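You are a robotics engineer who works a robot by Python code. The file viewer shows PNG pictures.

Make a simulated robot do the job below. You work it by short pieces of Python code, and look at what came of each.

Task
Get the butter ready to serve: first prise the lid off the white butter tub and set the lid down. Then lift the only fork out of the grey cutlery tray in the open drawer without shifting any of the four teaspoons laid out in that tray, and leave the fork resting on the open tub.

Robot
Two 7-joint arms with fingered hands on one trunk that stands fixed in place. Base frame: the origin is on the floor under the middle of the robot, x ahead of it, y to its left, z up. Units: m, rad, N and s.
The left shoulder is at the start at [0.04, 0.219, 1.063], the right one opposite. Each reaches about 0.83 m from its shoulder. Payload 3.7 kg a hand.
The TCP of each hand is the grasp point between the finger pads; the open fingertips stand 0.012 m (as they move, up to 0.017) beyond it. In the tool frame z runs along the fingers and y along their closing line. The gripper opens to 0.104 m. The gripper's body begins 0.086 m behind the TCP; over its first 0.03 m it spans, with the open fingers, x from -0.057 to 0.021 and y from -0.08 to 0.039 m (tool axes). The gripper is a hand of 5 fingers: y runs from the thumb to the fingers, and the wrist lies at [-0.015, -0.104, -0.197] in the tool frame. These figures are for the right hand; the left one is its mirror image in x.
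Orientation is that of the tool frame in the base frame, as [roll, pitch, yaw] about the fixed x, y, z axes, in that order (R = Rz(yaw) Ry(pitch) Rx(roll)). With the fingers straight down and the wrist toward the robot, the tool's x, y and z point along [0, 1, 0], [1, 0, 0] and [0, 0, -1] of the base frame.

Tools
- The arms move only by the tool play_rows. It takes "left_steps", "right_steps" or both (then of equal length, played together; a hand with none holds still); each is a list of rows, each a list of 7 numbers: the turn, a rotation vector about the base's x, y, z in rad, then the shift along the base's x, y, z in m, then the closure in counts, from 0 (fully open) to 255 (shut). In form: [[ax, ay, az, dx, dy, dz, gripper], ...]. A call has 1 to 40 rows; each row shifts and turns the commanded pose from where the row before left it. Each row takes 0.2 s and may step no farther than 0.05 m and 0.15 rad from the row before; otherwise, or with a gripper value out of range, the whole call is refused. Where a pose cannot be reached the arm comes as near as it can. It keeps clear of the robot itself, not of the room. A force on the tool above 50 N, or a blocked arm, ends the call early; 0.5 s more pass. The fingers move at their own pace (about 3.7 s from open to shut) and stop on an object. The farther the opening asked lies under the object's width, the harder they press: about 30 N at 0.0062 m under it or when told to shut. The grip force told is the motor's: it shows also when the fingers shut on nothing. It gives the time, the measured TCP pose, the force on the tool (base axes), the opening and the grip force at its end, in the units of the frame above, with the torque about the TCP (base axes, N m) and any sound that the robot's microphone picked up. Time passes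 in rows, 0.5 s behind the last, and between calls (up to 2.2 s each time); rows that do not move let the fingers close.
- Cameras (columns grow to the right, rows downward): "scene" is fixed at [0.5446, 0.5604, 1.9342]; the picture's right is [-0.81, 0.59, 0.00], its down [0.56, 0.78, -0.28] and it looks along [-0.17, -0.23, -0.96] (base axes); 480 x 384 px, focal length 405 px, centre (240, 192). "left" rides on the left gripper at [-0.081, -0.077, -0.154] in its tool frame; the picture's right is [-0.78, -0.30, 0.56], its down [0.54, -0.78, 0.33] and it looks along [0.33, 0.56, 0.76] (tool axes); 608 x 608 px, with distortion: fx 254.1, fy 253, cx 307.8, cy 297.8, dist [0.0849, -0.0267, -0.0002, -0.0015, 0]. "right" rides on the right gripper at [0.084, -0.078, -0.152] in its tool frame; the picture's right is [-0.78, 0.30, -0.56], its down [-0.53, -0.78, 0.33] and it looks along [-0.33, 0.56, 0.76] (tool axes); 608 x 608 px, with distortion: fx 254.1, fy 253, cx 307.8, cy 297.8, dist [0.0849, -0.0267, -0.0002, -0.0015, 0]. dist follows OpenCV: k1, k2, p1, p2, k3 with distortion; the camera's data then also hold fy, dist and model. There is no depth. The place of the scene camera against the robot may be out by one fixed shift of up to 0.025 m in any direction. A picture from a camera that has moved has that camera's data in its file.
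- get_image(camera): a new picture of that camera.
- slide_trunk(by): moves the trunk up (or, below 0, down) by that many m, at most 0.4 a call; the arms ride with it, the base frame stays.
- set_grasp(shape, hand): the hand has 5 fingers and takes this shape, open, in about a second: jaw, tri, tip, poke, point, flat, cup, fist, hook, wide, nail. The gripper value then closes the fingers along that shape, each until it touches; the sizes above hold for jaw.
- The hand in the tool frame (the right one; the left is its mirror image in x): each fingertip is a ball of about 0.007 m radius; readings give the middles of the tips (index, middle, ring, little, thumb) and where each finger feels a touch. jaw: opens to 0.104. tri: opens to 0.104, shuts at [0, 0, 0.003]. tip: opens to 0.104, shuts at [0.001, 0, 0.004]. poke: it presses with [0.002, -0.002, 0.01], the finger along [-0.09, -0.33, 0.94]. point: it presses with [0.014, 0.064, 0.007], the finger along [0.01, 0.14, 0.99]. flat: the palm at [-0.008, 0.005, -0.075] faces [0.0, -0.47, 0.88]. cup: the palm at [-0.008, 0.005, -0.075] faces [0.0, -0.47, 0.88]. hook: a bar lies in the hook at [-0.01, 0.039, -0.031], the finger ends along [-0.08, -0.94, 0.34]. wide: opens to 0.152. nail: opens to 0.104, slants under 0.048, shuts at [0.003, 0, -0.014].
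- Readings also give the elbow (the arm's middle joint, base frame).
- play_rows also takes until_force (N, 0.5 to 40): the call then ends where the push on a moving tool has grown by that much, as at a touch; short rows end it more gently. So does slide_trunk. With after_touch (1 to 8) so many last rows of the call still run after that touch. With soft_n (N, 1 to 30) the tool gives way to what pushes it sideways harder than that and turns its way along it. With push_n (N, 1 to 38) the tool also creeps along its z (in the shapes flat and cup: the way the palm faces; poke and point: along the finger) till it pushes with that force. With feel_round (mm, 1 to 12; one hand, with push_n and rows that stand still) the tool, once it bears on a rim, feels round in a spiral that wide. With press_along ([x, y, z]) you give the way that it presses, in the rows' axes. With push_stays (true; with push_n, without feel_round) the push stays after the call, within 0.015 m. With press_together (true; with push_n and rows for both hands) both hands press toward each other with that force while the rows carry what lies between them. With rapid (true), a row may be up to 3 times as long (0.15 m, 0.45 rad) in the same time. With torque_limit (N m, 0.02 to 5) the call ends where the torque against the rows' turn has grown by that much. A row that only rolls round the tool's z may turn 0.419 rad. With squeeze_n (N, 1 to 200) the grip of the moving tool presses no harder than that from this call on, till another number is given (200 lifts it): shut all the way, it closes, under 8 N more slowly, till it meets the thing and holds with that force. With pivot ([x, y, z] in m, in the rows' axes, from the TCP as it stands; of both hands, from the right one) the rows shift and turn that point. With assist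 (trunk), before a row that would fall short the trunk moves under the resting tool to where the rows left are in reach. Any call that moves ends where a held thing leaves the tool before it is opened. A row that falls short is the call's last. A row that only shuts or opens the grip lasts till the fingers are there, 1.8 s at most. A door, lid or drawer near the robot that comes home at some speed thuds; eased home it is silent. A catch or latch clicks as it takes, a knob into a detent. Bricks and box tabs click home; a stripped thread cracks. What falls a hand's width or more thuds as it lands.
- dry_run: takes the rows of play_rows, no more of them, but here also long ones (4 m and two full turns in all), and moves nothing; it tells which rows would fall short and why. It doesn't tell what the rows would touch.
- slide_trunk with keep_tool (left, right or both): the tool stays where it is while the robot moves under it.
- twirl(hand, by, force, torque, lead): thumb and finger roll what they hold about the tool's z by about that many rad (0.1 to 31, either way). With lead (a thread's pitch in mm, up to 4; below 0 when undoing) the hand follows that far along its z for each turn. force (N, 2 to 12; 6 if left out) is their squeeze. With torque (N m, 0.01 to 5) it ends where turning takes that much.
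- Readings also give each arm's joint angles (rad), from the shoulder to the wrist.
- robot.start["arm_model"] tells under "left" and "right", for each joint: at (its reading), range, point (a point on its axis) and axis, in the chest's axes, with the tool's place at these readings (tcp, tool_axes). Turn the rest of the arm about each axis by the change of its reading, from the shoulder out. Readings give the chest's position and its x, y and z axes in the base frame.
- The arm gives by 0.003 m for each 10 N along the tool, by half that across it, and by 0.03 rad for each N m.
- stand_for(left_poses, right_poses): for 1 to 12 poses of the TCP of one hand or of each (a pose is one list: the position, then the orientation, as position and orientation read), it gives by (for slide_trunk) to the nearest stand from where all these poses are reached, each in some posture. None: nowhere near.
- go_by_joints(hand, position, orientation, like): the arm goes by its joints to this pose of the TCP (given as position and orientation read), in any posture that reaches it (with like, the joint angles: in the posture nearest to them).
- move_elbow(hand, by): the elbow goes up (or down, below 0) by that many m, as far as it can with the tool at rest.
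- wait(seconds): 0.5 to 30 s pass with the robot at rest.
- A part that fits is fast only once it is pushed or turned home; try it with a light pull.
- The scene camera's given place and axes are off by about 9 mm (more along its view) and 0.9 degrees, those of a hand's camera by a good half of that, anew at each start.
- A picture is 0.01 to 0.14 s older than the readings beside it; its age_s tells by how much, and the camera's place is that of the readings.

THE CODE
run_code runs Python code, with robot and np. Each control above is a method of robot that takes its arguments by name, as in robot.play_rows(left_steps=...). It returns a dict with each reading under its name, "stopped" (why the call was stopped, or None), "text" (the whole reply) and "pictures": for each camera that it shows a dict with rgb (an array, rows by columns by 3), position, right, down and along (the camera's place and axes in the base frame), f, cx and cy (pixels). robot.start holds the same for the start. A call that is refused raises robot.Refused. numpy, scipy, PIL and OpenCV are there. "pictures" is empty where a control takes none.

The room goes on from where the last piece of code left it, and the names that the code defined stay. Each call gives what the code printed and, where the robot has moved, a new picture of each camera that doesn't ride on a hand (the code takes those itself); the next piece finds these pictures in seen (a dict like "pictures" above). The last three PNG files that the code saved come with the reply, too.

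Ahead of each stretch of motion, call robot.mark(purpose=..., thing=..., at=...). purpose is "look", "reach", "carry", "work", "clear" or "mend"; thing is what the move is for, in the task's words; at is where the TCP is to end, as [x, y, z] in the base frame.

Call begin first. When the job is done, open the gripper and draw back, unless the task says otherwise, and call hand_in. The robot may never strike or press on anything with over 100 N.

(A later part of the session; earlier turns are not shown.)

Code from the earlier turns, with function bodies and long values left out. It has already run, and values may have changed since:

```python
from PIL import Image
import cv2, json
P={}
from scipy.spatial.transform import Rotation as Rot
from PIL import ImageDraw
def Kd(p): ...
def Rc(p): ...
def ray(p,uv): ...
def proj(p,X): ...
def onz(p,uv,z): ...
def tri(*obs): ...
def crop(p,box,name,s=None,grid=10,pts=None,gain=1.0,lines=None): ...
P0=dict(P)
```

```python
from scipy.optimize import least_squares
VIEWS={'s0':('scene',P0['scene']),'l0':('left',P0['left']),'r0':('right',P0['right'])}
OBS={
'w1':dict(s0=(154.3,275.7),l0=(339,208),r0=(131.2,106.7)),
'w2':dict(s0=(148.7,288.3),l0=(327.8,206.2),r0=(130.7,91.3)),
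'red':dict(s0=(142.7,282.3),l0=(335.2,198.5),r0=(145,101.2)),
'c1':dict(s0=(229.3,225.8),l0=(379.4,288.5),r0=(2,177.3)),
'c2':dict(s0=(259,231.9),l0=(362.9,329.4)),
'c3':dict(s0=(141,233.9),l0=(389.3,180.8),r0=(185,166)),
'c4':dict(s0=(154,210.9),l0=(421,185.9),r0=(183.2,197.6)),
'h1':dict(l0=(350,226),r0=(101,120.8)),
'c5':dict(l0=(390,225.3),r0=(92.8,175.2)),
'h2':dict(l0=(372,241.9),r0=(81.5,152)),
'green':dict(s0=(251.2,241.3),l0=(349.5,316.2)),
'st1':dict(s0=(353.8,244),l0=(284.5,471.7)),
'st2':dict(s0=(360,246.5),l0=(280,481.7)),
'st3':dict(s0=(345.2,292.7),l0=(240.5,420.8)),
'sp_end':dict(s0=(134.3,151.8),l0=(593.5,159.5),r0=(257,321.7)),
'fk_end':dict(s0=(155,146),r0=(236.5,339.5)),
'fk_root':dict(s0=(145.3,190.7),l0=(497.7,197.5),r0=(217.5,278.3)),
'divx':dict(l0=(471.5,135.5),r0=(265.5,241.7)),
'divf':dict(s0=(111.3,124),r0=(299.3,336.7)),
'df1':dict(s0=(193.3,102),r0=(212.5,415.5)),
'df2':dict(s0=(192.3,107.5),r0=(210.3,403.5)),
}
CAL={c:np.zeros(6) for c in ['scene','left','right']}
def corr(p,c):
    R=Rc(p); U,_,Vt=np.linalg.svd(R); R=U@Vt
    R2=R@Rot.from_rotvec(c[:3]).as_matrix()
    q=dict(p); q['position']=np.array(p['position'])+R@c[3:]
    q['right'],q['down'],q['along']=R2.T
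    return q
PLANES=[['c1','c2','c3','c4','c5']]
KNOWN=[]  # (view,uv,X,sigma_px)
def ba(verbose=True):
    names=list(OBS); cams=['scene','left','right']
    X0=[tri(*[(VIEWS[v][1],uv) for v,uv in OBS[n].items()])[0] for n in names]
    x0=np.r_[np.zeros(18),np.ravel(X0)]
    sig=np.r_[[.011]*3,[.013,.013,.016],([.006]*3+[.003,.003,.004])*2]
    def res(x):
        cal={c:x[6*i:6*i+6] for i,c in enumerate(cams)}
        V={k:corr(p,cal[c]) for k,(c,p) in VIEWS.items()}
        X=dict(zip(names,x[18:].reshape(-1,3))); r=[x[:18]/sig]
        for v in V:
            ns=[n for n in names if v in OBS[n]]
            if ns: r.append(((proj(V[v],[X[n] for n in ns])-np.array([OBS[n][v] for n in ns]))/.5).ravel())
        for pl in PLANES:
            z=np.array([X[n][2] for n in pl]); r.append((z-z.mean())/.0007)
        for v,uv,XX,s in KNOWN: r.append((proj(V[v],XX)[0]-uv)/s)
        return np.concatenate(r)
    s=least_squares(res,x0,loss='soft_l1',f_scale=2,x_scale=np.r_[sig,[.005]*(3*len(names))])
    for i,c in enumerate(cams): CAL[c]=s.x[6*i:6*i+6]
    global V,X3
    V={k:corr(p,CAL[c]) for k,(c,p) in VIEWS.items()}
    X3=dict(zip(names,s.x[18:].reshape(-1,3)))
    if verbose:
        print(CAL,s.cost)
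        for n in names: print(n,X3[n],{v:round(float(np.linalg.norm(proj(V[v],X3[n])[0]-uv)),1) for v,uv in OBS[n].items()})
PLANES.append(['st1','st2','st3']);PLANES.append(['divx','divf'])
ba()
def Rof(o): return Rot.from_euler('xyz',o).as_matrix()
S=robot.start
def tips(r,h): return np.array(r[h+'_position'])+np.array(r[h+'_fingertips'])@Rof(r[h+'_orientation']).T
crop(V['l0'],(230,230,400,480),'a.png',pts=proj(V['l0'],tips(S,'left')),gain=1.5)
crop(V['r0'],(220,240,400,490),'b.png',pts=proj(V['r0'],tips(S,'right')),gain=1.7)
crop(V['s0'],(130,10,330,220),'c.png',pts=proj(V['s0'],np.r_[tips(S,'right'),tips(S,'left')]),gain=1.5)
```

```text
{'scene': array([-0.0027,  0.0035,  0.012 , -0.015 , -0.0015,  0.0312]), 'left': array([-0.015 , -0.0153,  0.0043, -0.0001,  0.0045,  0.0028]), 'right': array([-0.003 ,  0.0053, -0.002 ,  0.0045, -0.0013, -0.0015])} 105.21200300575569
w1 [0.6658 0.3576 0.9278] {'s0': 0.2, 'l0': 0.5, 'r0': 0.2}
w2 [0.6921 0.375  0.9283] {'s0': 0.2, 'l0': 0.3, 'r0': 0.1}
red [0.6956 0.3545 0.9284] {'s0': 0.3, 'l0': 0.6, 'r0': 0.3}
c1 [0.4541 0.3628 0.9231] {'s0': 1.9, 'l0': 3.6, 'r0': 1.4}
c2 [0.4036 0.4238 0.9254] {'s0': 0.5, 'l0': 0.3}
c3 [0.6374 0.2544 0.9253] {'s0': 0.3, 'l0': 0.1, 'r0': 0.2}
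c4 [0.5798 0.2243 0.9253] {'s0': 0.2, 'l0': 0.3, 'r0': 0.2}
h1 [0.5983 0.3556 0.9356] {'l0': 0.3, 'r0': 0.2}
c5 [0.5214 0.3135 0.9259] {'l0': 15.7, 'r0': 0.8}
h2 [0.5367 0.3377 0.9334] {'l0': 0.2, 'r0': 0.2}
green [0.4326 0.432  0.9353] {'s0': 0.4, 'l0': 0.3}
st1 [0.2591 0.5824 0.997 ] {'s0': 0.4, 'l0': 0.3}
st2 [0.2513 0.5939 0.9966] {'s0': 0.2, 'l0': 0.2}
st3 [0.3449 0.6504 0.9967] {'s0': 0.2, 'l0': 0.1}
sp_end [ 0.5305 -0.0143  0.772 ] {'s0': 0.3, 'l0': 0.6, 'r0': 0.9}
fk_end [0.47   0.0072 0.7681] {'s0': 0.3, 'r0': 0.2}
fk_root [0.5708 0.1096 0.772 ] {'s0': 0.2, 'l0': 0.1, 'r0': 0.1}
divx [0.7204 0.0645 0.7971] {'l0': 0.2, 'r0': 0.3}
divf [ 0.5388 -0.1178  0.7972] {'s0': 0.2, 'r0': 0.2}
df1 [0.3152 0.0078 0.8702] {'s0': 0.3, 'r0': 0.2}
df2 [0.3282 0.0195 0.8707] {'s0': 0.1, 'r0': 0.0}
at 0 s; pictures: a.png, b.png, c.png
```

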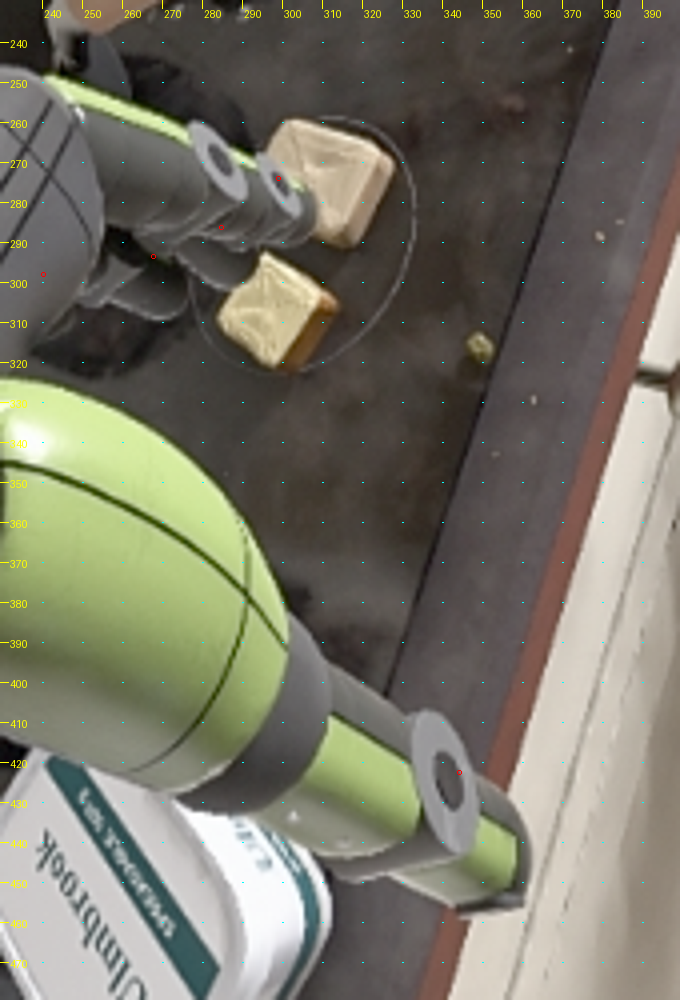

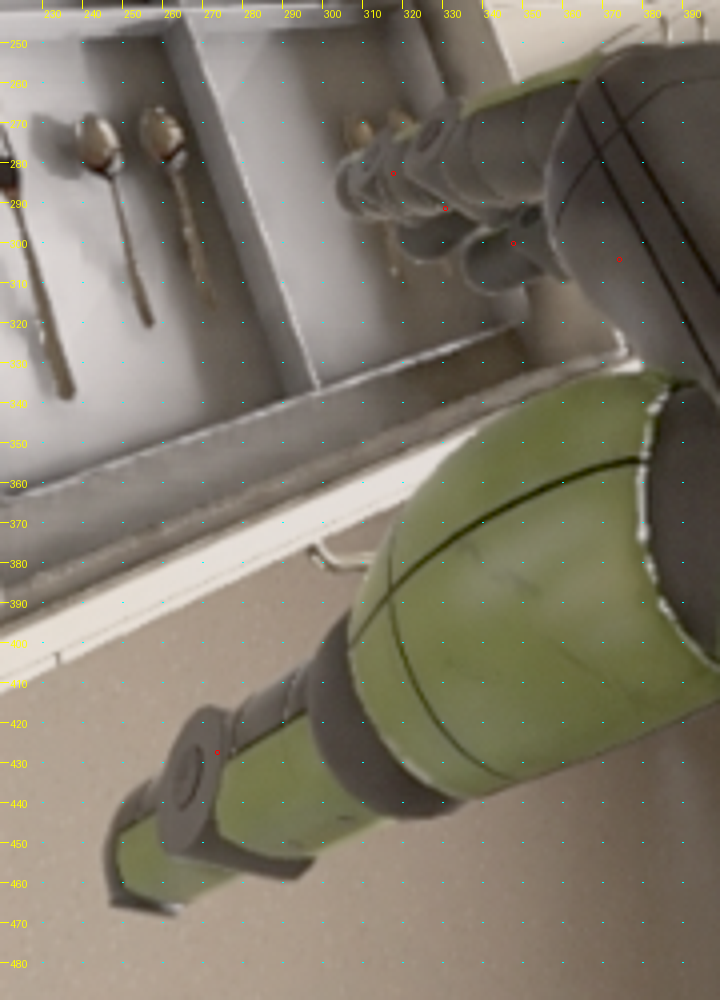

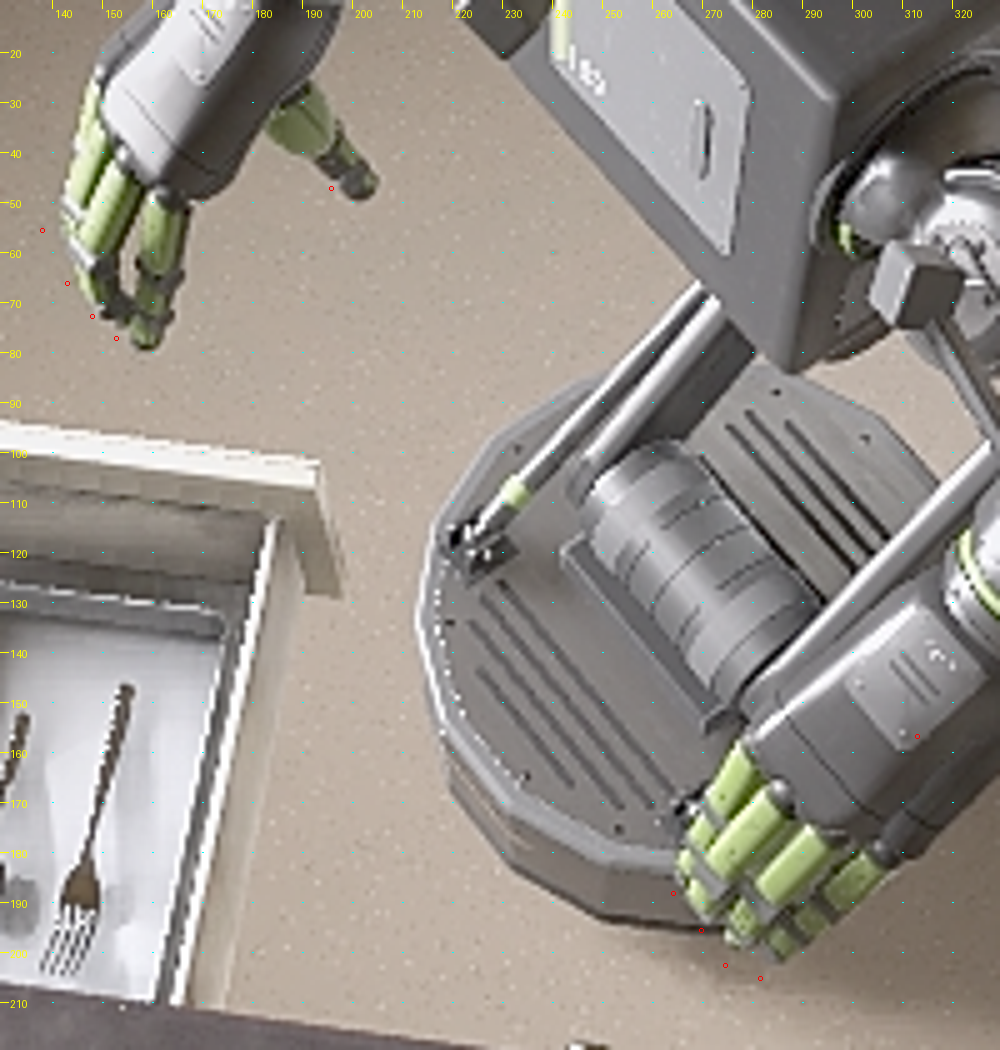

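```python
OBS['c5']['r0']=(120,172.3); del OBS['c1']['r0']
tr=tips(S,'right');tl=tips(S,'left')
KNOWN[:]=[('s0',np.array((158.5,75.5)),tr[0],2.0),('s0',np.array((200.5,45)),tr[4],2.0)]
ba()
print(proj(V['l0'],tl),proj(V['r0'],tr),proj(P0['left'],tl),proj(P0['right'],tr))
def balls(p,T,r=0.007):
    L=[]
    for X in T:
        v=X-p['position'];v/=np.linalg.norm(v);a=np.cross(v,[1,0,0]);a/=np.linalg.norm(a);b=np.cross(v,a)
        L.append(proj(p,[X+r*(a*np.cos(t)+b*np.sin(t)) for t in np.linspace(0,2*np.pi,24)]))
    return L
crop(V['l0'],(230,250,400,480),'a.png',lines=balls(V['l0'],tl),gain=1.5)
crop(V['r0'],(220,250,400,490),'b.png',lines=balls(V['r0'],tr),gain=1.7)
crop(V['s0'],(130,10,330,220),'c.png',lines=balls(V['s0'],np.r_[tr,tl]),gain=1.5)
```

```text
{'scene': array([-0.0022, -0.0004,  0.0137, -0.0175,  0.0056,  0.0142]), 'left': array([-0.0099, -0.0149,  0.001 , -0.0018,  0.0031,  0.0051]), 'right': array([ 0.0034,  0.0153, -0.0014,  0.0049, -0.0015,  0.0042])} 17.461097997590834
w1 [0.6808 0.3579 0.9195] {'s0': 0.3, 'l0': 0.3, 'r0': 0.1}
w2 [0.7078 0.3757 0.9201] {'s0': 0.1, 'l0': 0.1, 'r0': 0.0}
red [0.7112 0.3548 0.9204] {'s0': 0.2, 'l0': 0.4, 'r0': 0.3}
c1 [0.4616 0.3688 0.9186] {'s0': 0.1, 'l0': 0.1}
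c2 [0.4117 0.4258 0.9186] {'s0': 0.1, 'l0': 0.1}
c3 [0.6509 0.2524 0.9185] {'s0': 0.1, 'l0': 0.2, 'r0': 0.2}
c4 [0.592  0.2217 0.9185] {'s0': 0.3, 'l0': 0.2, 'r0': 0.1}
h1 [0.6127 0.3563 0.9261] {'l0': 0.0, 'r0': 0.0}
c5 [0.5612 0.2975 0.9186] {'l0': 0.2, 'r0': 0.2}
h2 [0.5497 0.338  0.9233] {'l0': 0.0, 'r0': 0.0}
green [0.4418 0.4344 0.9269] {'s0': 0.4, 'l0': 0.2}
st1 [0.2641 0.5887 0.9885] {'s0': 0.4, 'l0': 0.3}
st2 [0.2561 0.6004 0.9881] {'s0': 0.2, 'l0': 0.2}
st3 [0.352  0.6583 0.9882] {'s0': 0.2, 'l0': 0.1}
sp_end [ 0.5421 -0.0218  0.7638] {'s0': 0.4, 'l0': 0.4, 'r0': 0.4}
fk_end [0.4809 0.0011 0.7616] {'s0': 0.2, 'r0': 0.1}
fk_root [0.5838 0.1043 0.7628] {'s0': 0.1, 'l0': 0.2, 'r0': 0.2}
divx [0.735  0.0589 0.7907] {'l0': 0.2, 'r0': 0.3}
divf [ 0.5508 -0.1261  0.7909] {'s0': 0.3, 'r0': 0.2}
df1 [0.3231 0.0033 0.8673] {'s0': 0.3, 'r0': 0.1}
df2 [0.3362 0.0149 0.8671] {'s0': 0.2, 'r0': 0.1}
[[300.9633 276.9953]
 [286.6113 289.1298]
 [269.3016 296.416 ]
 [241.68   300.8503]
 [347.4404 429.0009]] [[315.0945 284.4584]
 [328.5951 293.4697]
 [345.8558 302.3444]
 [373.0994 306.3288]
 [269.1795 435.6154]] [[295.3489 283.4414]
 [281.3294 295.1462]
 [264.3207 302.217 ]
 [237.0352 306.7422]
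 [339.4037 432.7238]] [[324.3571 282.1125]
 [337.4801 290.9895]
 [354.4657 299.7168]
 [381.6736 303.5222]
 [282.5168 427.7497]]
at 0 s; pictures: a.png, b.png, c.png
```

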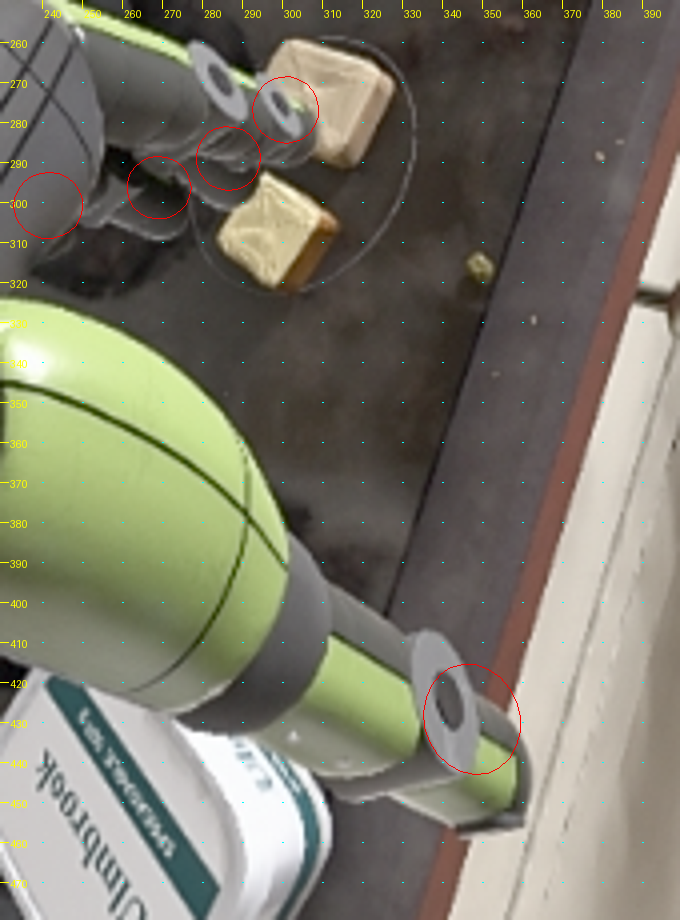

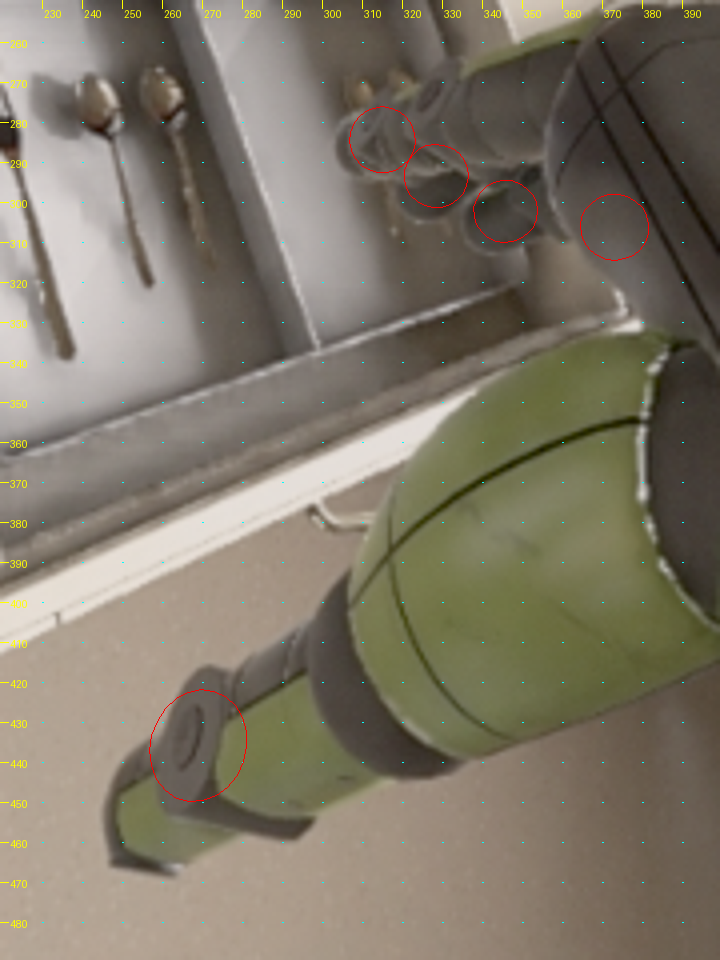

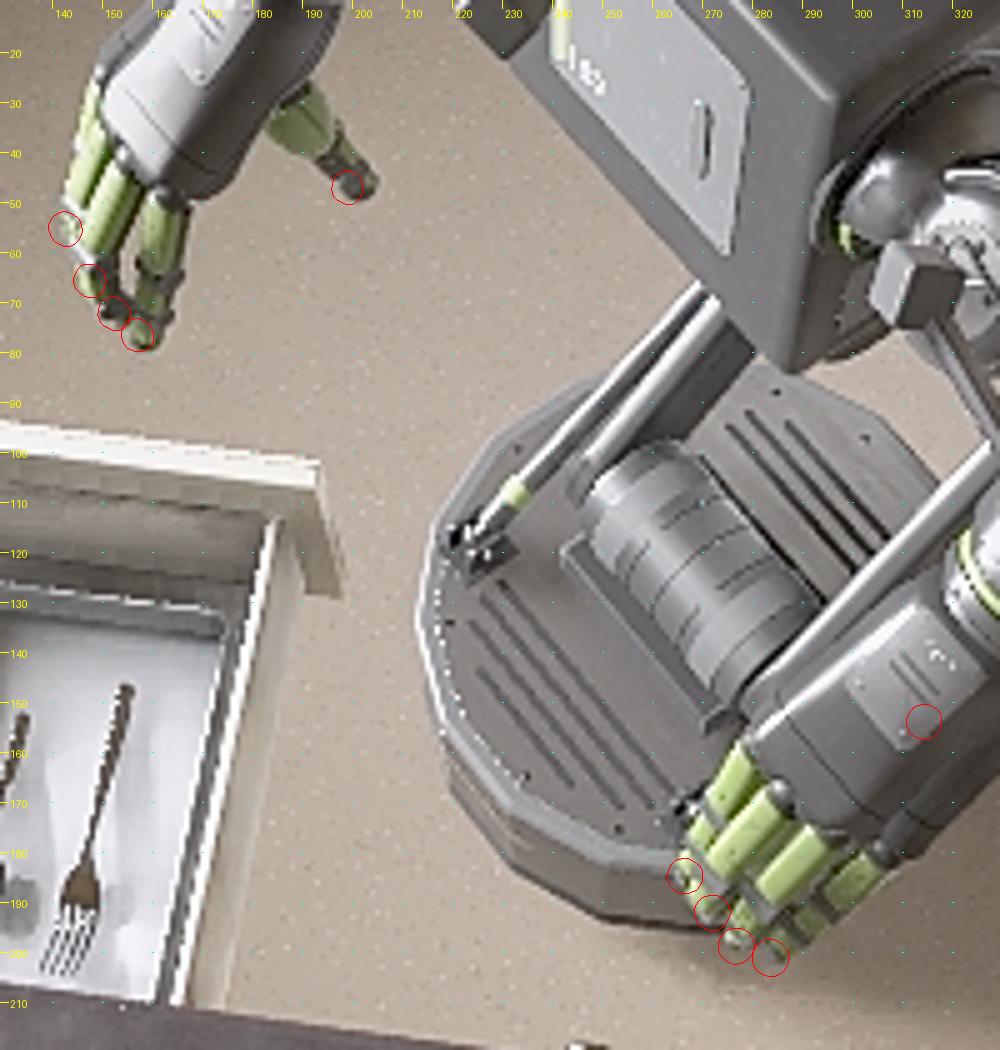

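```python
import inspect
SIG=np.r_[[.012]*3,[.015,.015,.018],([.007]*3+[.005,.005,.006])*2]
def ba(verbose=True):
    names=list(OBS); cams=['scene','left','right']
    X0=[tri(*[(corr(VIEWS[v][1],CAL[VIEWS[v][0]]),uv) for v,uv in OBS[n].items()])[0] for n in names]
    x0=np.r_[np.ravel([CAL[c] for c in cams]),np.ravel(X0)]
    sig=SIG
    def res(x):
        cal={c:x[6*i:6*i+6] for i,c in enumerate(cams)}
        V={k:corr(p,cal[c]) for k,(c,p) in VIEWS.items()}
        X=dict(zip(names,x[18:].reshape(-1,3))); r=[x[:18]/sig]
        for v in V:
            ns=[n for n in names if v in OBS[n]]
            if ns: r.append(((proj(V[v],[X[n] for n in ns])-np.array([OBS[n][v] for n in ns]))/.6).ravel())
        for pl in PLANES:
            z=np.array([X[n][2] for n in pl]); r.append((z-z.mean())/.0007)
        for v,uv,XX,s in KNOWN: r.append((proj(V[v],XX)[0]-uv)/s)
        return np.concatenate(r)
    s=least_squares(res,x0,loss='soft_l1',f_scale=2,x_scale=np.r_[sig,[.005]*(3*len(names))])
    for i,c in enumerate(cams): CAL[c]=s.x[6*i:6*i+6]
    global V,X3
    V={k:corr(p,CAL[c]) for k,(c,p) in VIEWS.items()}
    X3=dict(zip(names,s.x[18:].reshape(-1,3)))
    if verbose:
        print(CAL,s.cost)
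        for n in names: print(n,X3[n],{v:round(float(np.linalg.norm(proj(V[v],X3[n])[0]-uv)),1) for v,uv in OBS[n].items()})
        print([(v,(proj(V[v],XX)[0]-uv).round(1)) for v,uv,XX,s in KNOWN])
A=np.array
KNOWN[:]=[('s0',A((158.5,75.5)),tr[0],1.5),('s0',A((200.5,45.5)),tr[4],2.0),
('r0',A((311,286)),tr[0],3),('r0',A((326,297)),tr[1],3),('r0',A((343,305)),tr[2],3),('r0',A((260,450)),tr[4],8),
('l0',A((300,283)),tl[0],3),('l0',A((286,294)),tl[1],3),('l0',A((268,301)),tl[2],3),('l0',A((349,441)),tl[4],8)]
PLANES.append(['h1','h2'])
ba()
def ortho(p,c,half,z,name,ang=0,n=1000,gain=1.3,step=0.02,lines=None):
    # picture: up = direction ang, right = ang-90deg
    e1=A([np.cos(ang),np.sin(ang),0]);e2=A([np.sin(ang),-np.cos(ang),0])
    g=(np.arange(n)+.5)/n*2*half-half
    Rr,Uu=np.meshgrid(g,-g)
    C=A([c[0],c[1],z])
    X=C+Rr[...,None]*e2+Uu[...,None]*e1
    Xc=(X-p['position'])@Rc(p);K,d=Kd(p)
    x=Xc[...,0]/Xc[...,2];y=Xc[...,1]/Xc[...,2];r2=x*x+y*y;k=1+d[0]*r2+d[1]*r2*r2
    u=(x*k+2*d[2]*x*y+d[3]*(r2+2*x*x))*K[0,0]+K[0,2];v=(y*k+d[2]*(r2+2*y*y)+2*d[3]*x*y)*K[1,1]+K[1,2]
    bad=(Xc[...,2]<=0)|(r2>3.3);u[bad]=-10
    a=cv2.remap(p['rgb'],u.astype('f4'),v.astype('f4'),cv2.INTER_CUBIC)
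    a=(255*(a/255.)**(1/gain)).astype(np.uint8)
    im=Image.fromarray(a);dr=ImageDraw.Draw(im)
    m=int(half/step)
    for i in range(-m,m+1):
        t=(i*step+half)/2/half*n
        dr.text((t,0),'%d'%round(i*step*1000),fill='yellow');dr.text((0,n-t),'%d'%round(i*step*1000),fill='yellow')
        for j in range(-m,m+1):
            s=(j*step+half)/2/half*n; dr.line([t-2,s,t+2,s],fill='cyan');dr.line([t,s-2,t,s+2],fill='cyan')
    if lines:
        for L in lines: dr.line([(((q-C)@e2+half)/2/half*n,(half-(q-C)@e1)/2/half*n) for q in L],fill='red')
    if name: im.save(name)
    return im
d=X3['st3']-X3['st2'];ta=np.arctan2(d[1],d[0]);print(np.degrees(ta))
tc=onz(V['s0'],(355.5,271.3),X3['st1'][2]+.002);print(tc)
ortho(V['s0'],tc,.1,tc[2],'a.png',ta,step=.01)
ortho(V['l0'],tc,.1,tc[2],'b.png',ta,step=.01)
ortho(V['s0'],(.5,.4),.5,X3['c1'][2]+.005,'c.png',0,step=.05,gain=1.6)
```

```text
{'scene': array([-0.0017, -0.003 ,  0.0156, -0.0192,  0.0065,  0.0179]), 'left': array([-0.008 , -0.0132,  0.0013, -0.0018, -0.0007,  0.0078]), 'right': array([ 0.0021,  0.0139, -0.0019,  0.0081, -0.0042,  0.0073])} 13.836965953132964
w1 [0.6836 0.3552 0.9205] {'s0': 0.3, 'l0': 0.3, 'r0': 0.1}
w2 [0.7104 0.3729 0.921 ] {'s0': 0.1, 'l0': 0.0, 'r0': 0.0}
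red [0.7139 0.3521 0.9213] {'s0': 0.2, 'l0': 0.5, 'r0': 0.3}
c1 [0.4653 0.3664 0.9194] {'s0': 0.2, 'l0': 0.1}
c2 [0.4157 0.4232 0.9195] {'s0': 0.1, 'l0': 0.1}
c3 [0.6539 0.2501 0.9194] {'s0': 0.1, 'l0': 0.2, 'r0': 0.2}
c4 [0.5951 0.2196 0.9194] {'s0': 0.3, 'l0': 0.1, 'r0': 0.1}
h1 [0.6171 0.3544 0.9255] {'l0': 0.3, 'r0': 0.2}
c5 [0.5646 0.2951 0.9194] {'l0': 0.2, 'r0': 0.2}
h2 [0.5524 0.3351 0.9252] {'l0': 0.3, 'r0': 0.2}
green [0.4457 0.4318 0.9277] {'s0': 0.4, 'l0': 0.2}
st1 [0.269  0.5857 0.9888] {'s0': 0.4, 'l0': 0.3}
st2 [0.2611 0.5973 0.9885] {'s0': 0.2, 'l0': 0.2}
st3 [0.3565 0.6547 0.9886] {'s0': 0.2, 'l0': 0.2}
sp_end [ 0.5452 -0.0234  0.7653] {'s0': 0.4, 'l0': 0.4, 'r0': 0.5}
fk_end [ 0.4843 -0.0006  0.7628] {'s0': 0.2, 'r0': 0.1}
fk_root [0.5869 0.1023 0.7642] {'s0': 0.2, 'l0': 0.2, 'r0': 0.1}
divx [0.7369 0.0572 0.7927] {'l0': 0.2, 'r0': 0.3}
divf [ 0.5537 -0.1271  0.7928] {'s0': 0.3, 'r0': 0.2}
df1 [0.3271 0.0015 0.8676] {'s0': 0.1, 'r0': 0.1}
df2 [0.3402 0.0131 0.8675] {'s0': 0.3, 'r0': 0.1}
[('s0', array([-0.1,  0.6])), ('s0', array([-0. ,  0.9])), ('r0', array([0.7, 1.2])), ('r0', array([-0.5, -0.8])), ('r0', array([0.1, 0.2])), ('r0', array([ 2.9, -6.8])), ('l0', array([ 0.4, -1.3])), ('l0', array([-0.1, -0.2])), ('l0', array([0.3, 0.2])), ('l0', array([-1.2, -2.2]))]
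31.04926528035373
[0.3074 0.6334 0.9908]
at 0 s; pictures: a.png, b.png, c.png
```

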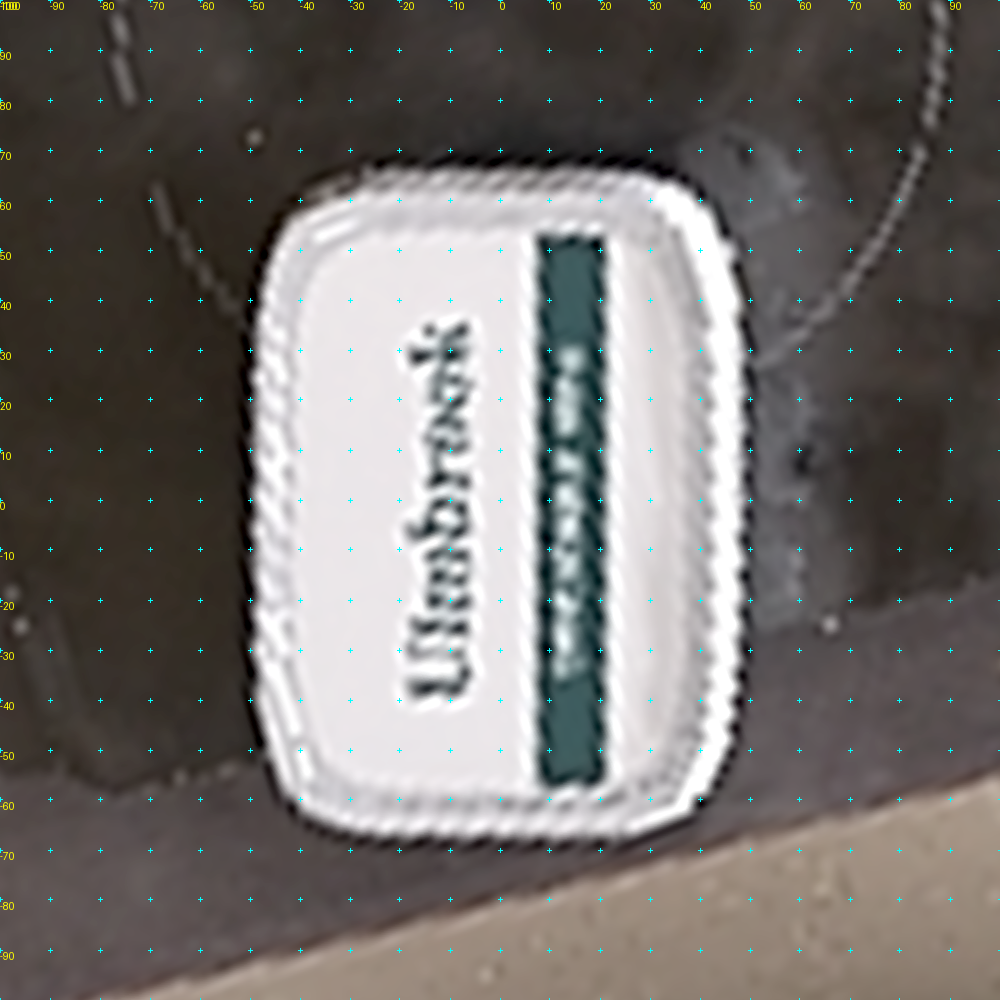

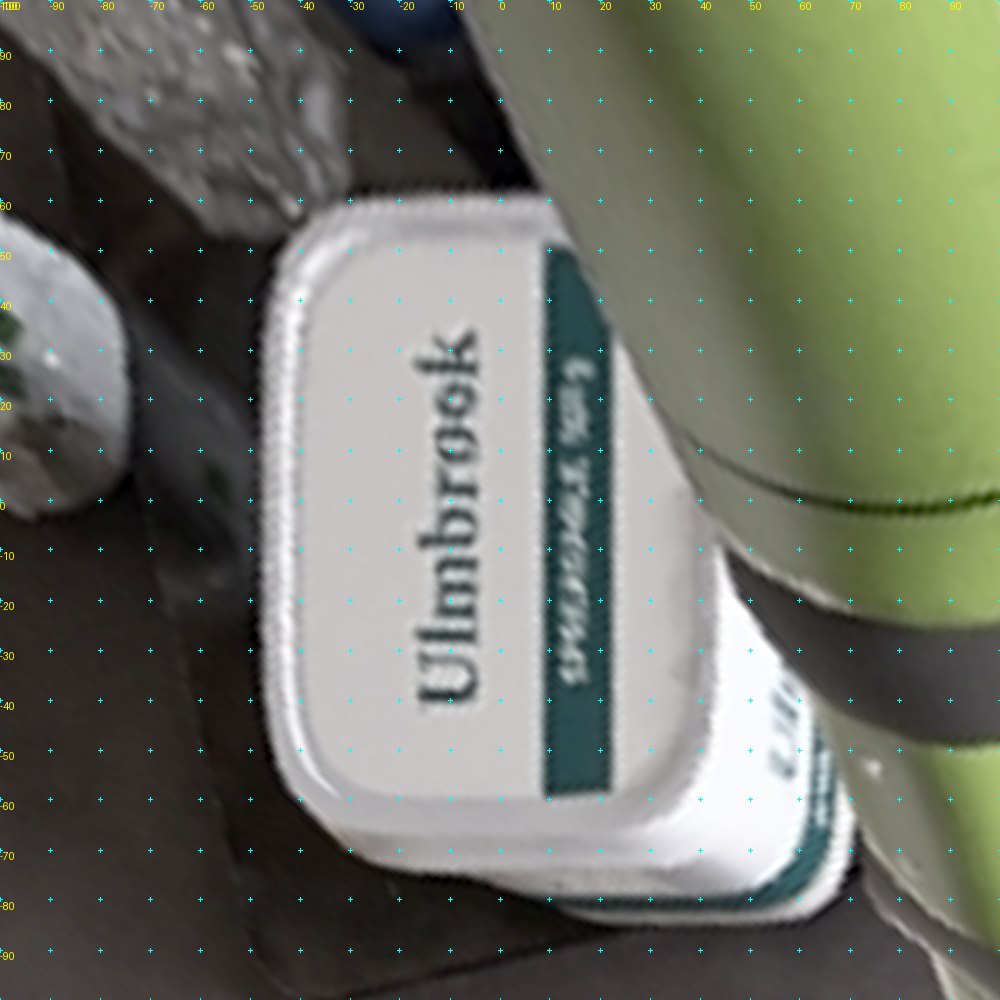

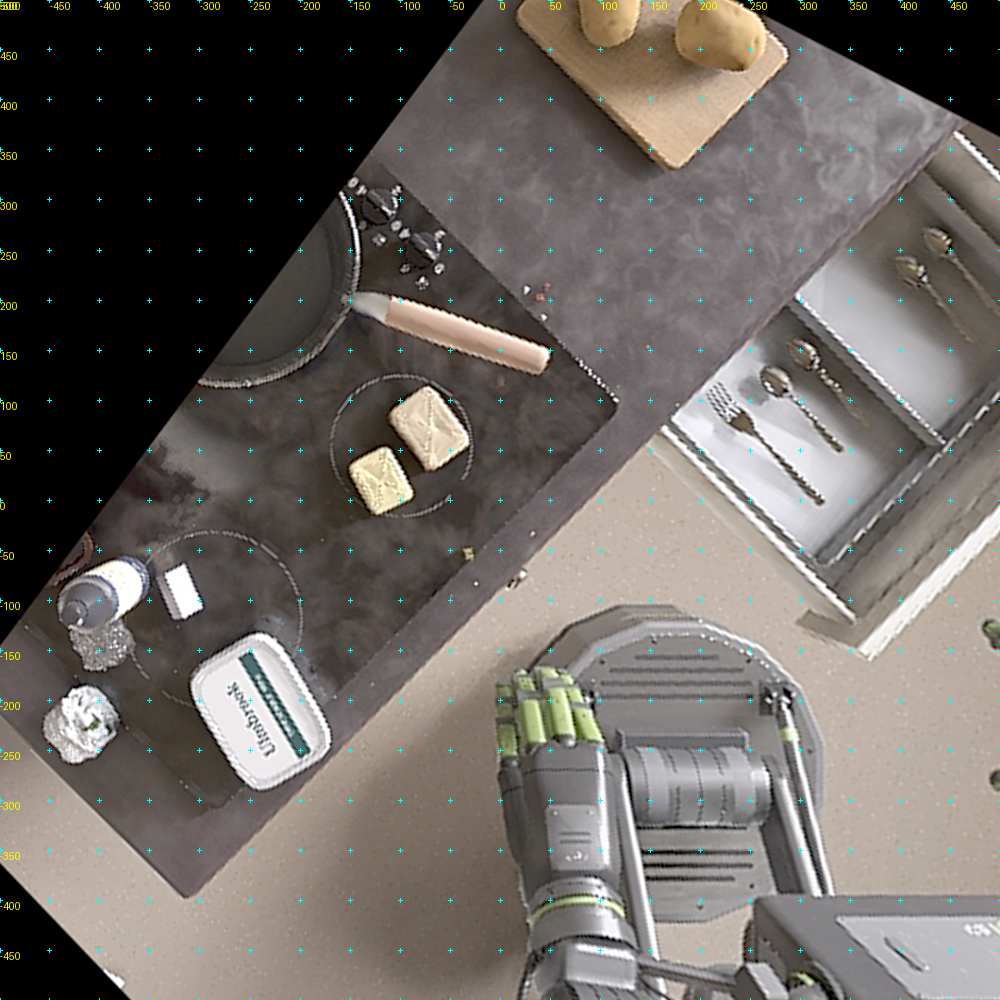

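```python
AM=S['arm_model'];CH=A(S['chest position']);CA=A(S['chest axes']).T
def fk(h,q,ch=None,full=False):
    m=AM[h];R=np.eye(3);t=np.zeros(3);pts=[]
    ch=CH if ch is None else ch
    for i in range(7):
        p=A(m['point'][i]);a=A(m['axis'][i]);a=a/np.linalg.norm(a)
        pts.append(ch+CA@(R@p+t))
        Ri=Rot.from_rotvec(a*(q[i]-m['at'][i])).as_matrix()
        t=R@(p-Ri@p)+t;R=R@Ri
    X=ch+CA@(R@A(m['tcp'])+t);RR=CA@R@A(m['tool_axes']).T
    return (X,RR,A(pts)) if full else (X,RR)
def ik(h,X,R,q0=None,ch=None,wr=0.3,reg=0.002):
    m=AM[h];lo,hi=A(m['range']).T;q0=A(m['at']) if q0 is None else np.clip(q0,lo+.011,hi-.011)
    def f(q):
        x,r=fk(h,q,ch)
        return np.r_[x-X,(wr*Rot.from_matrix(r@R.T).as_rotvec() if R is not None else []),reg*(q-q0)]
    s=least_squares(f,q0,bounds=(lo+.01,hi-.01),max_nfev=60)
    return s.x,np.linalg.norm(s.fun[:-7])
def Rdown(yaw,tilt=0,side=0):
    # tool y (thumb->fingers) heads along yaw; tilt>0 turns tool z toward +y (hand flatter); side turns about tool y
    y=A([np.cos(yaw),np.sin(yaw),0]);z=A([0,0,-1.]);x=np.cross(y,z)
    return np.c_[x,y,z]@Rot.from_rotvec([-tilt,0,0]).as_matrix()@Rot.from_rotvec([0,side,0]).as_matrix()
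def eul(R): return Rot.from_matrix(R).as_euler('xyz')
rad=np.radians
print(Rdown(0))
for X in [(0.305,.6,.96),(.4,.5,.96),(.42,.46,.96),(.5,.36,.96)]:
    q,e=ik('right',A(X),None);print(X,q,e,fk('right',q)[0])
for yaw in [121,-59,31]:
    X=A([.305,.633,.988]);R=Rdown(rad(yaw))
    print(yaw,ik('left',X,R),robot.stand_for(left_poses=[list(X)+list(eul(R))])['text'])
for h in ['left','right']:
  for yaw in [135,-45]:
    X=A([.54,.055,.77]);R=Rdown(rad(yaw))
    print(h,yaw,ik(h,X,R),robot.stand_for(**{h+'_poses':[list(X)+list(eul(R))]})['text'])
fc=(X3['fk_end']+X3['fk_root'])/2
ortho(V['s0'],fc,.2,.764,'a.png',rad(45),step=.02)
ortho(V['r0'],fc,.2,.764,'b.png',rad(45),step=.02)
ortho(V['l0'],fc,.2,.764,'c.png',rad(45),step=.02)
```

```text
[[ 0.  1.  0.]
 [ 1.  0.  0.]
 [ 0.  0. -1.]]
(0.305, 0.6, 0.96) [ 1.2013 -0.3914 -1.5511  1.1811 -1.8439 -0.1218 -2.9181] 0.16283468213372146 [0.3054 0.4372 0.96  ]
(0.4, 0.5, 0.96) [ 1.2927 -0.3914 -1.5704  1.0947 -1.8395  0.1799 -0.0307] 0.0678056891828481 [0.3901 0.433  0.9628]
(0.42, 0.46, 0.96) [ 1.3076 -0.3914 -1.5705  1.048  -1.7117  0.1729 -0.0327] 0.03175096189879481 [0.414  0.4289 0.9616]
(0.5, 0.36, 0.96) [ 1.6938 -0.3914 -1.6526  0.8403 -1.6321  0.6989 -1.4168] 5.0566572855994584e-05 [0.5  0.36 0.96]
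121 (array([-0.0844,  2.3248, -0.3525,  1.5923,  1.7574, -1.4646,  2.0199]), np.float64(3.784854427495407e-05)) by: 0.0
-59 (array([ 0.0535,  1.7194,  0.1456,  0.8755,  2.2275, -1.8568, -1.5365]), np.float64(0.00016250168816332603)) by: 0.1
31 (array([ 0.7144,  2.2055, -0.8475,  1.7352,  1.8448, -0.8503,  0.304 ]), np.float64(3.1076808388393435e-05)) by: 0.0
left 135 (array([-1.1419,  2.5556,  0.8943,  1.6237,  2.0573, -1.3944,  2.992 ]), np.float64(0.2188408178169691)) by: None
left -45 (array([-1.1419,  2.5556,  0.7467,  1.8283,  1.3177, -0.2867,  0.6675]), np.float64(0.0659179142987071)) by: 0.0
right 135 (array([ 1.7257, -0.0837, -2.5556,  0.8228, -2.8523, -1.1858, -2.1777]), np.float64(0.09767542227541916)) by: None
right -45 (array([ 1.6634, -0.2297, -2.0873,  1.09  , -1.7982,  1.4731, -0.9817]), np.float64(2.8586077557074268e-05)) by: -0.1
at 0 s; pictures: scene, a.png, b.png, c.png
```

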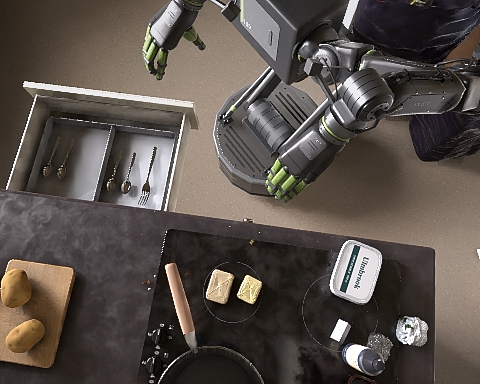

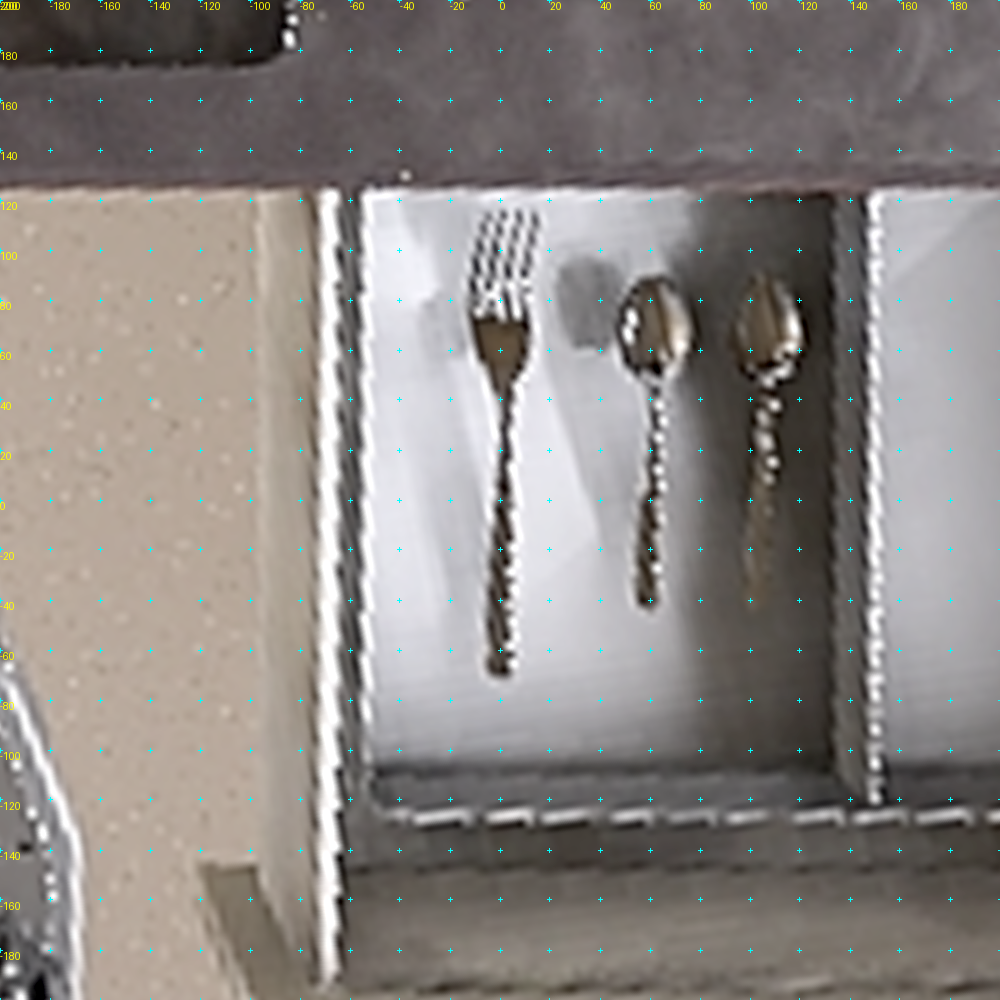

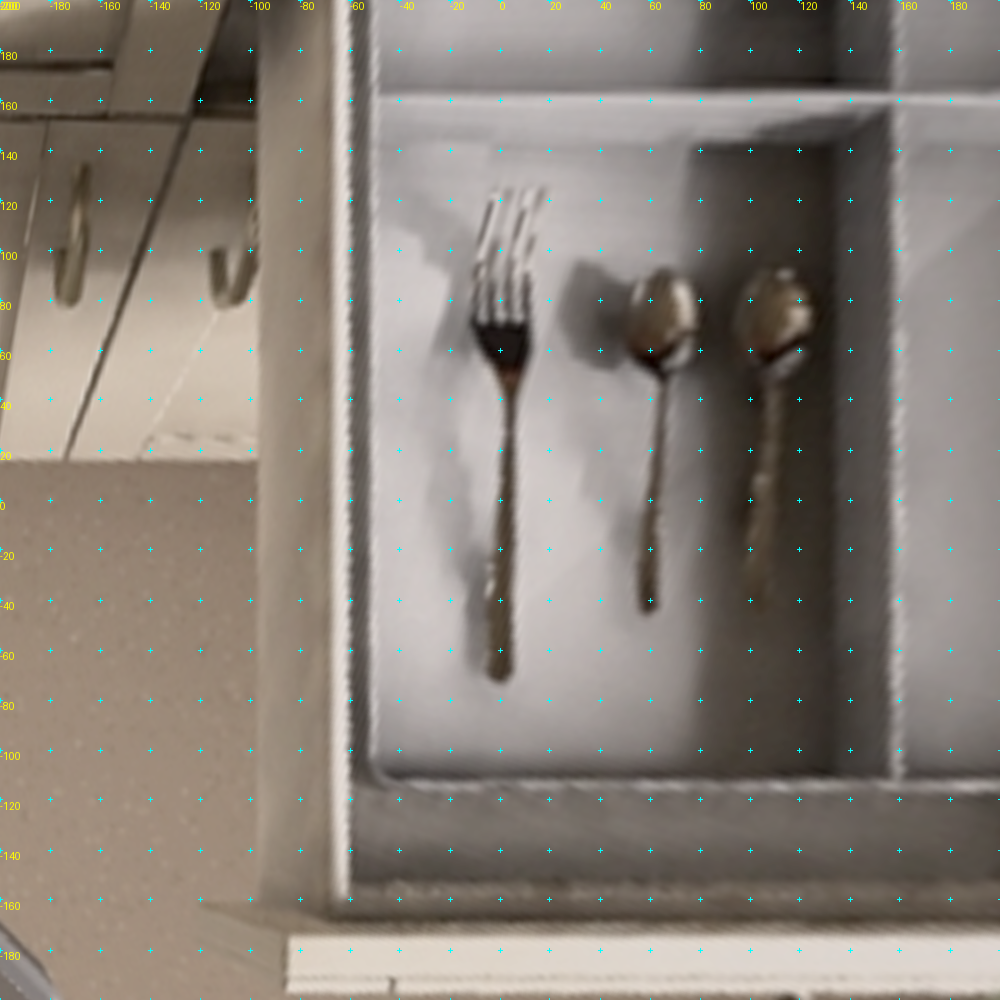

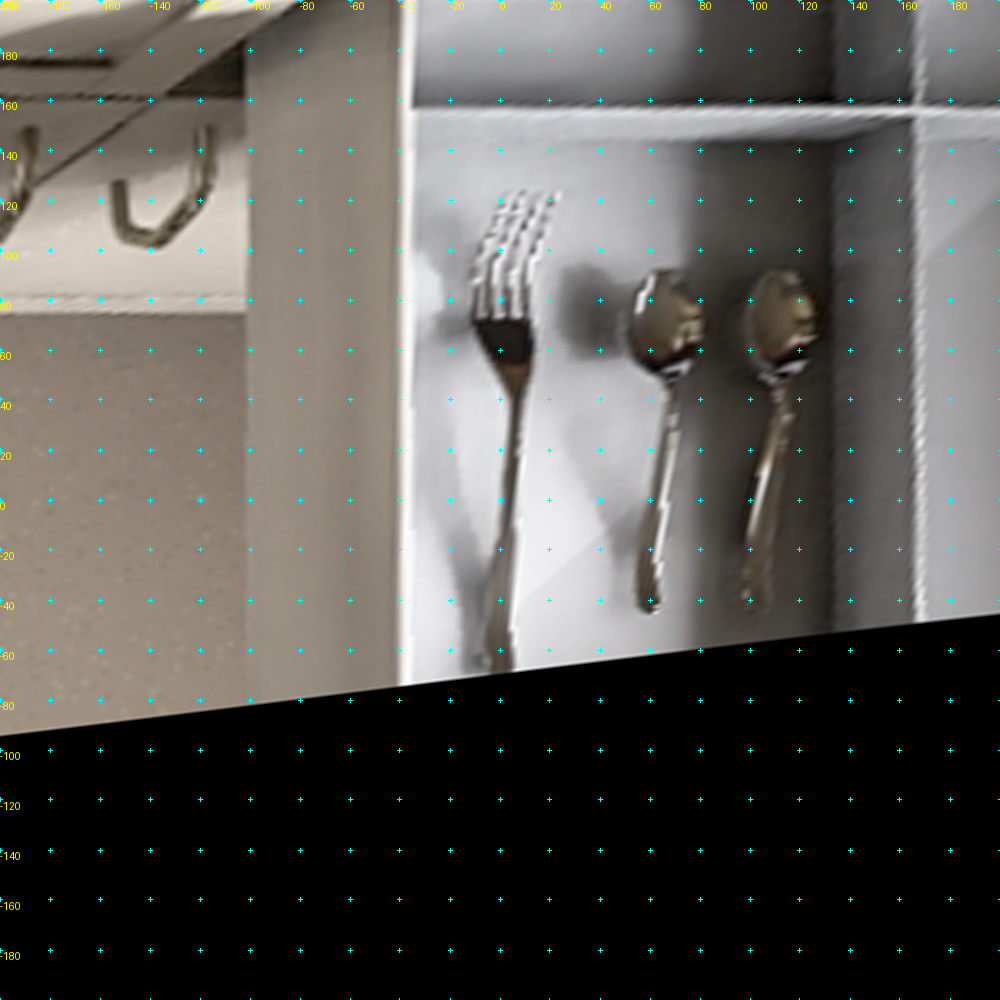

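```python
from scipy.interpolate import PchipInterpolator, CubicSpline
from scipy.spatial.transform import Slerp
LAST=dict(S)
CMD={h:[A(S[h+'_position']),Rof(S[h+'_orientation']),0.] for h in ['left','right']}
def longrows(h,wps,g=0):
    X,R,_=CMD[h];rows=[]
    for x,r in wps:
        x=A(x,float);rows.append(list(Rot.from_matrix(r@R.T).as_rotvec())+list(x-X)+[g]);X,R=x,r
    return [[float(v) for v in r] for r in rows]
for wps in [
 [((.305,.633,1.06),Rdown(rad(121))),((.305,.633,.988),Rdown(rad(121))),((.305,.633,.995),Rdown(rad(121),-.15)),((.305,.633,1.06),Rdown(rad(121))),((.5,.4,1.08),Rdown(rad(50))),((.68,.235,1.0),Rdown(0)),((.68,.235,.93),Rdown(0)),((.66,.2,.98),Rdown(0)),((.54,.055,.93),Rdown(rad(-45))),((.54,.055,.77),Rdown(rad(-45)))],
 [((.305,.633,1.06),Rdown(rad(31))),((.305,.633,.988),Rdown(rad(31))),((.305,.633,1.06),Rdown(rad(31))),((.5,.4,1.08),Rdown(rad(20))),((.68,.235,1.0),Rdown(0)),((.68,.235,.93),Rdown(0)),((.66,.2,.98),Rdown(0)),((.54,.055,.93),Rdown(rad(-45))),((.54,.055,.77),Rdown(rad(-45)))]]:
    L=longrows('left',wps);Rr=[[0,0,0,0,0,0,0] for _ in L];Rr[0]=[0,0,0,-.02,-.3,0,0]
    print(robot.dry_run(left_steps=L,right_steps=Rr)['text'])
rng=np.random.default_rng(0)
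lo,hi=A(AM['left']['range']).T
for X,R in [(A([.54,.055,.77]),Rdown(rad(-45))),(A([.68,.235,.93]),Rdown(0)),(A([.305,.633,.988]),Rdown(rad(121)))]:
    print(X)
    for i in range(14):
        q,e=ik('left',X,R,rng.uniform(lo,hi))
        if e<.002: print(q.round(2),fk('left',q,full=True)[2][3].round(2))
```

```text
left hand would fall short: row 6, 7, 8, 9, 10 (row 6: joint 1, 2 at its end (1 is at the shoulder); short by 0.021 m and 0.07 rad; another posture of the arm reaches the last pose; with assist the robot looks for a place from which the rows are in reach)
left fingertips at the last pose, as now bent (base frame): [[0.577, 0.008, 0.767], [0.59, 0.02, 0.766], [0.602, 0.031, 0.77], [0.611, 0.044, 0.789], [0.499, 0.096, 0.768]]
right fingertips at the last pose, as now bent (base frame): [[0.395, -0.25, 1.148], [0.396, -0.267, 1.147], [0.396, -0.284, 1.151], [0.394, -0.299, 1.17], [0.278, -0.256, 1.149]]
every row is in reach
left fingertips at the last pose, as now bent (base frame): [[0.577, 0.008, 0.767], [0.59, 0.02, 0.766], [0.602, 0.031, 0.77], [0.611, 0.044, 0.789], [0.499, 0.096, 0.768]]
right fingertips at the last pose, as now bent (base frame): [[0.395, -0.25, 1.148], [0.396, -0.267, 1.147], [0.396, -0.284, 1.151], [0.394, -0.299, 1.17], [0.278, -0.256, 1.149]]
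[0.54  0.055 0.77 ]
[ 0.58 -0.16 -0.09  1.6  -2.85  1.66  2.61] [0.23 0.17 0.81]
[ 1.16  0.56 -1.29  1.6  -2.06  1.   -2.91] [0.3  0.37 0.96]
[ 1.67  0.52 -2.03  1.6  -1.79  0.55 -2.67] [0.32 0.36 1.08]
[ 1.75  0.48 -2.16  1.6  -1.74  0.46 -2.64] [0.33 0.35 1.1 ]
[ 0.62  0.02 -0.28  1.6   0.47 -1.58 -0.36] [0.24 0.22 0.81]
[ 1.09  0.54 -1.18  1.6   1.04 -1.06  0.2 ] [0.29 0.37 0.94]
[ 0.67  0.17 -0.45  1.6  -2.52  1.5   2.93] [0.25 0.26 0.83]
[ 0.94  0.47 -0.96  1.6   0.94 -1.19  0.1 ] [0.28 0.35 0.9 ]
[0.68  0.235 0.93 ]
[ 1.99 -0.39  2.18  1.11  1.45  0.85  2.4 ] [0.32 0.11 1.17]
[ 1.28  0.4  -0.66  1.11  0.66 -1.49  0.34] [0.33 0.33 0.99]
[ 1.16  0.07 -0.01  1.11  0.07 -1.62 -0.02] [0.34 0.24 0.95]
[ 1.4  -0.39  0.96  1.11  2.33  1.41  2.6 ] [0.34 0.11 1.02]
[ 1.23  0.34 -0.5   1.11 -2.61  1.54 -2.88] [0.33 0.32 0.98]
[ 2.01 -0.38  2.23  1.11  1.41  0.83  2.4 ] [0.32 0.12 1.18]
[0.305 0.633 0.988]
[ 0.06  1.83  0.05  1.59  1.25 -2.    1.98] [0.06 0.53 1.15]
[ 0.02  2.1  -0.19  1.59 -1.62  1.72 -1.1 ] [0.06 0.5  1.22]
[-0.11  2.37 -0.38  1.59 -1.34  1.42 -1.13] [0.08 0.45 1.28]
[ 1.1   0.44  0.66  1.59 -1.25 -2.    0.42] [0.3  0.37 0.95]
[-0.23  2.56 -0.53  1.59  2.03 -1.2   1.93] [0.12 0.4  1.31]
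[ 2.1   0.02  1.73  1.59  0.6   0.9  -2.37] [0.32 0.25 1.22]
[ 2.66  0.3   2.32  1.59  2.55 -0.9   1.63] [0.19 0.33 1.32]
[ 1.18  0.36  0.75  1.59  1.77  1.88 -2.75] [0.32 0.34 0.97]
[ 1.46  0.14  1.06  1.59  1.42  1.5  -2.76] [0.35 0.28 1.04]
[-0.05  2.26 -0.31  1.59 -1.45  1.53 -1.11] [0.07 0.47 1.26]
at 0 s; pictures: scene
```

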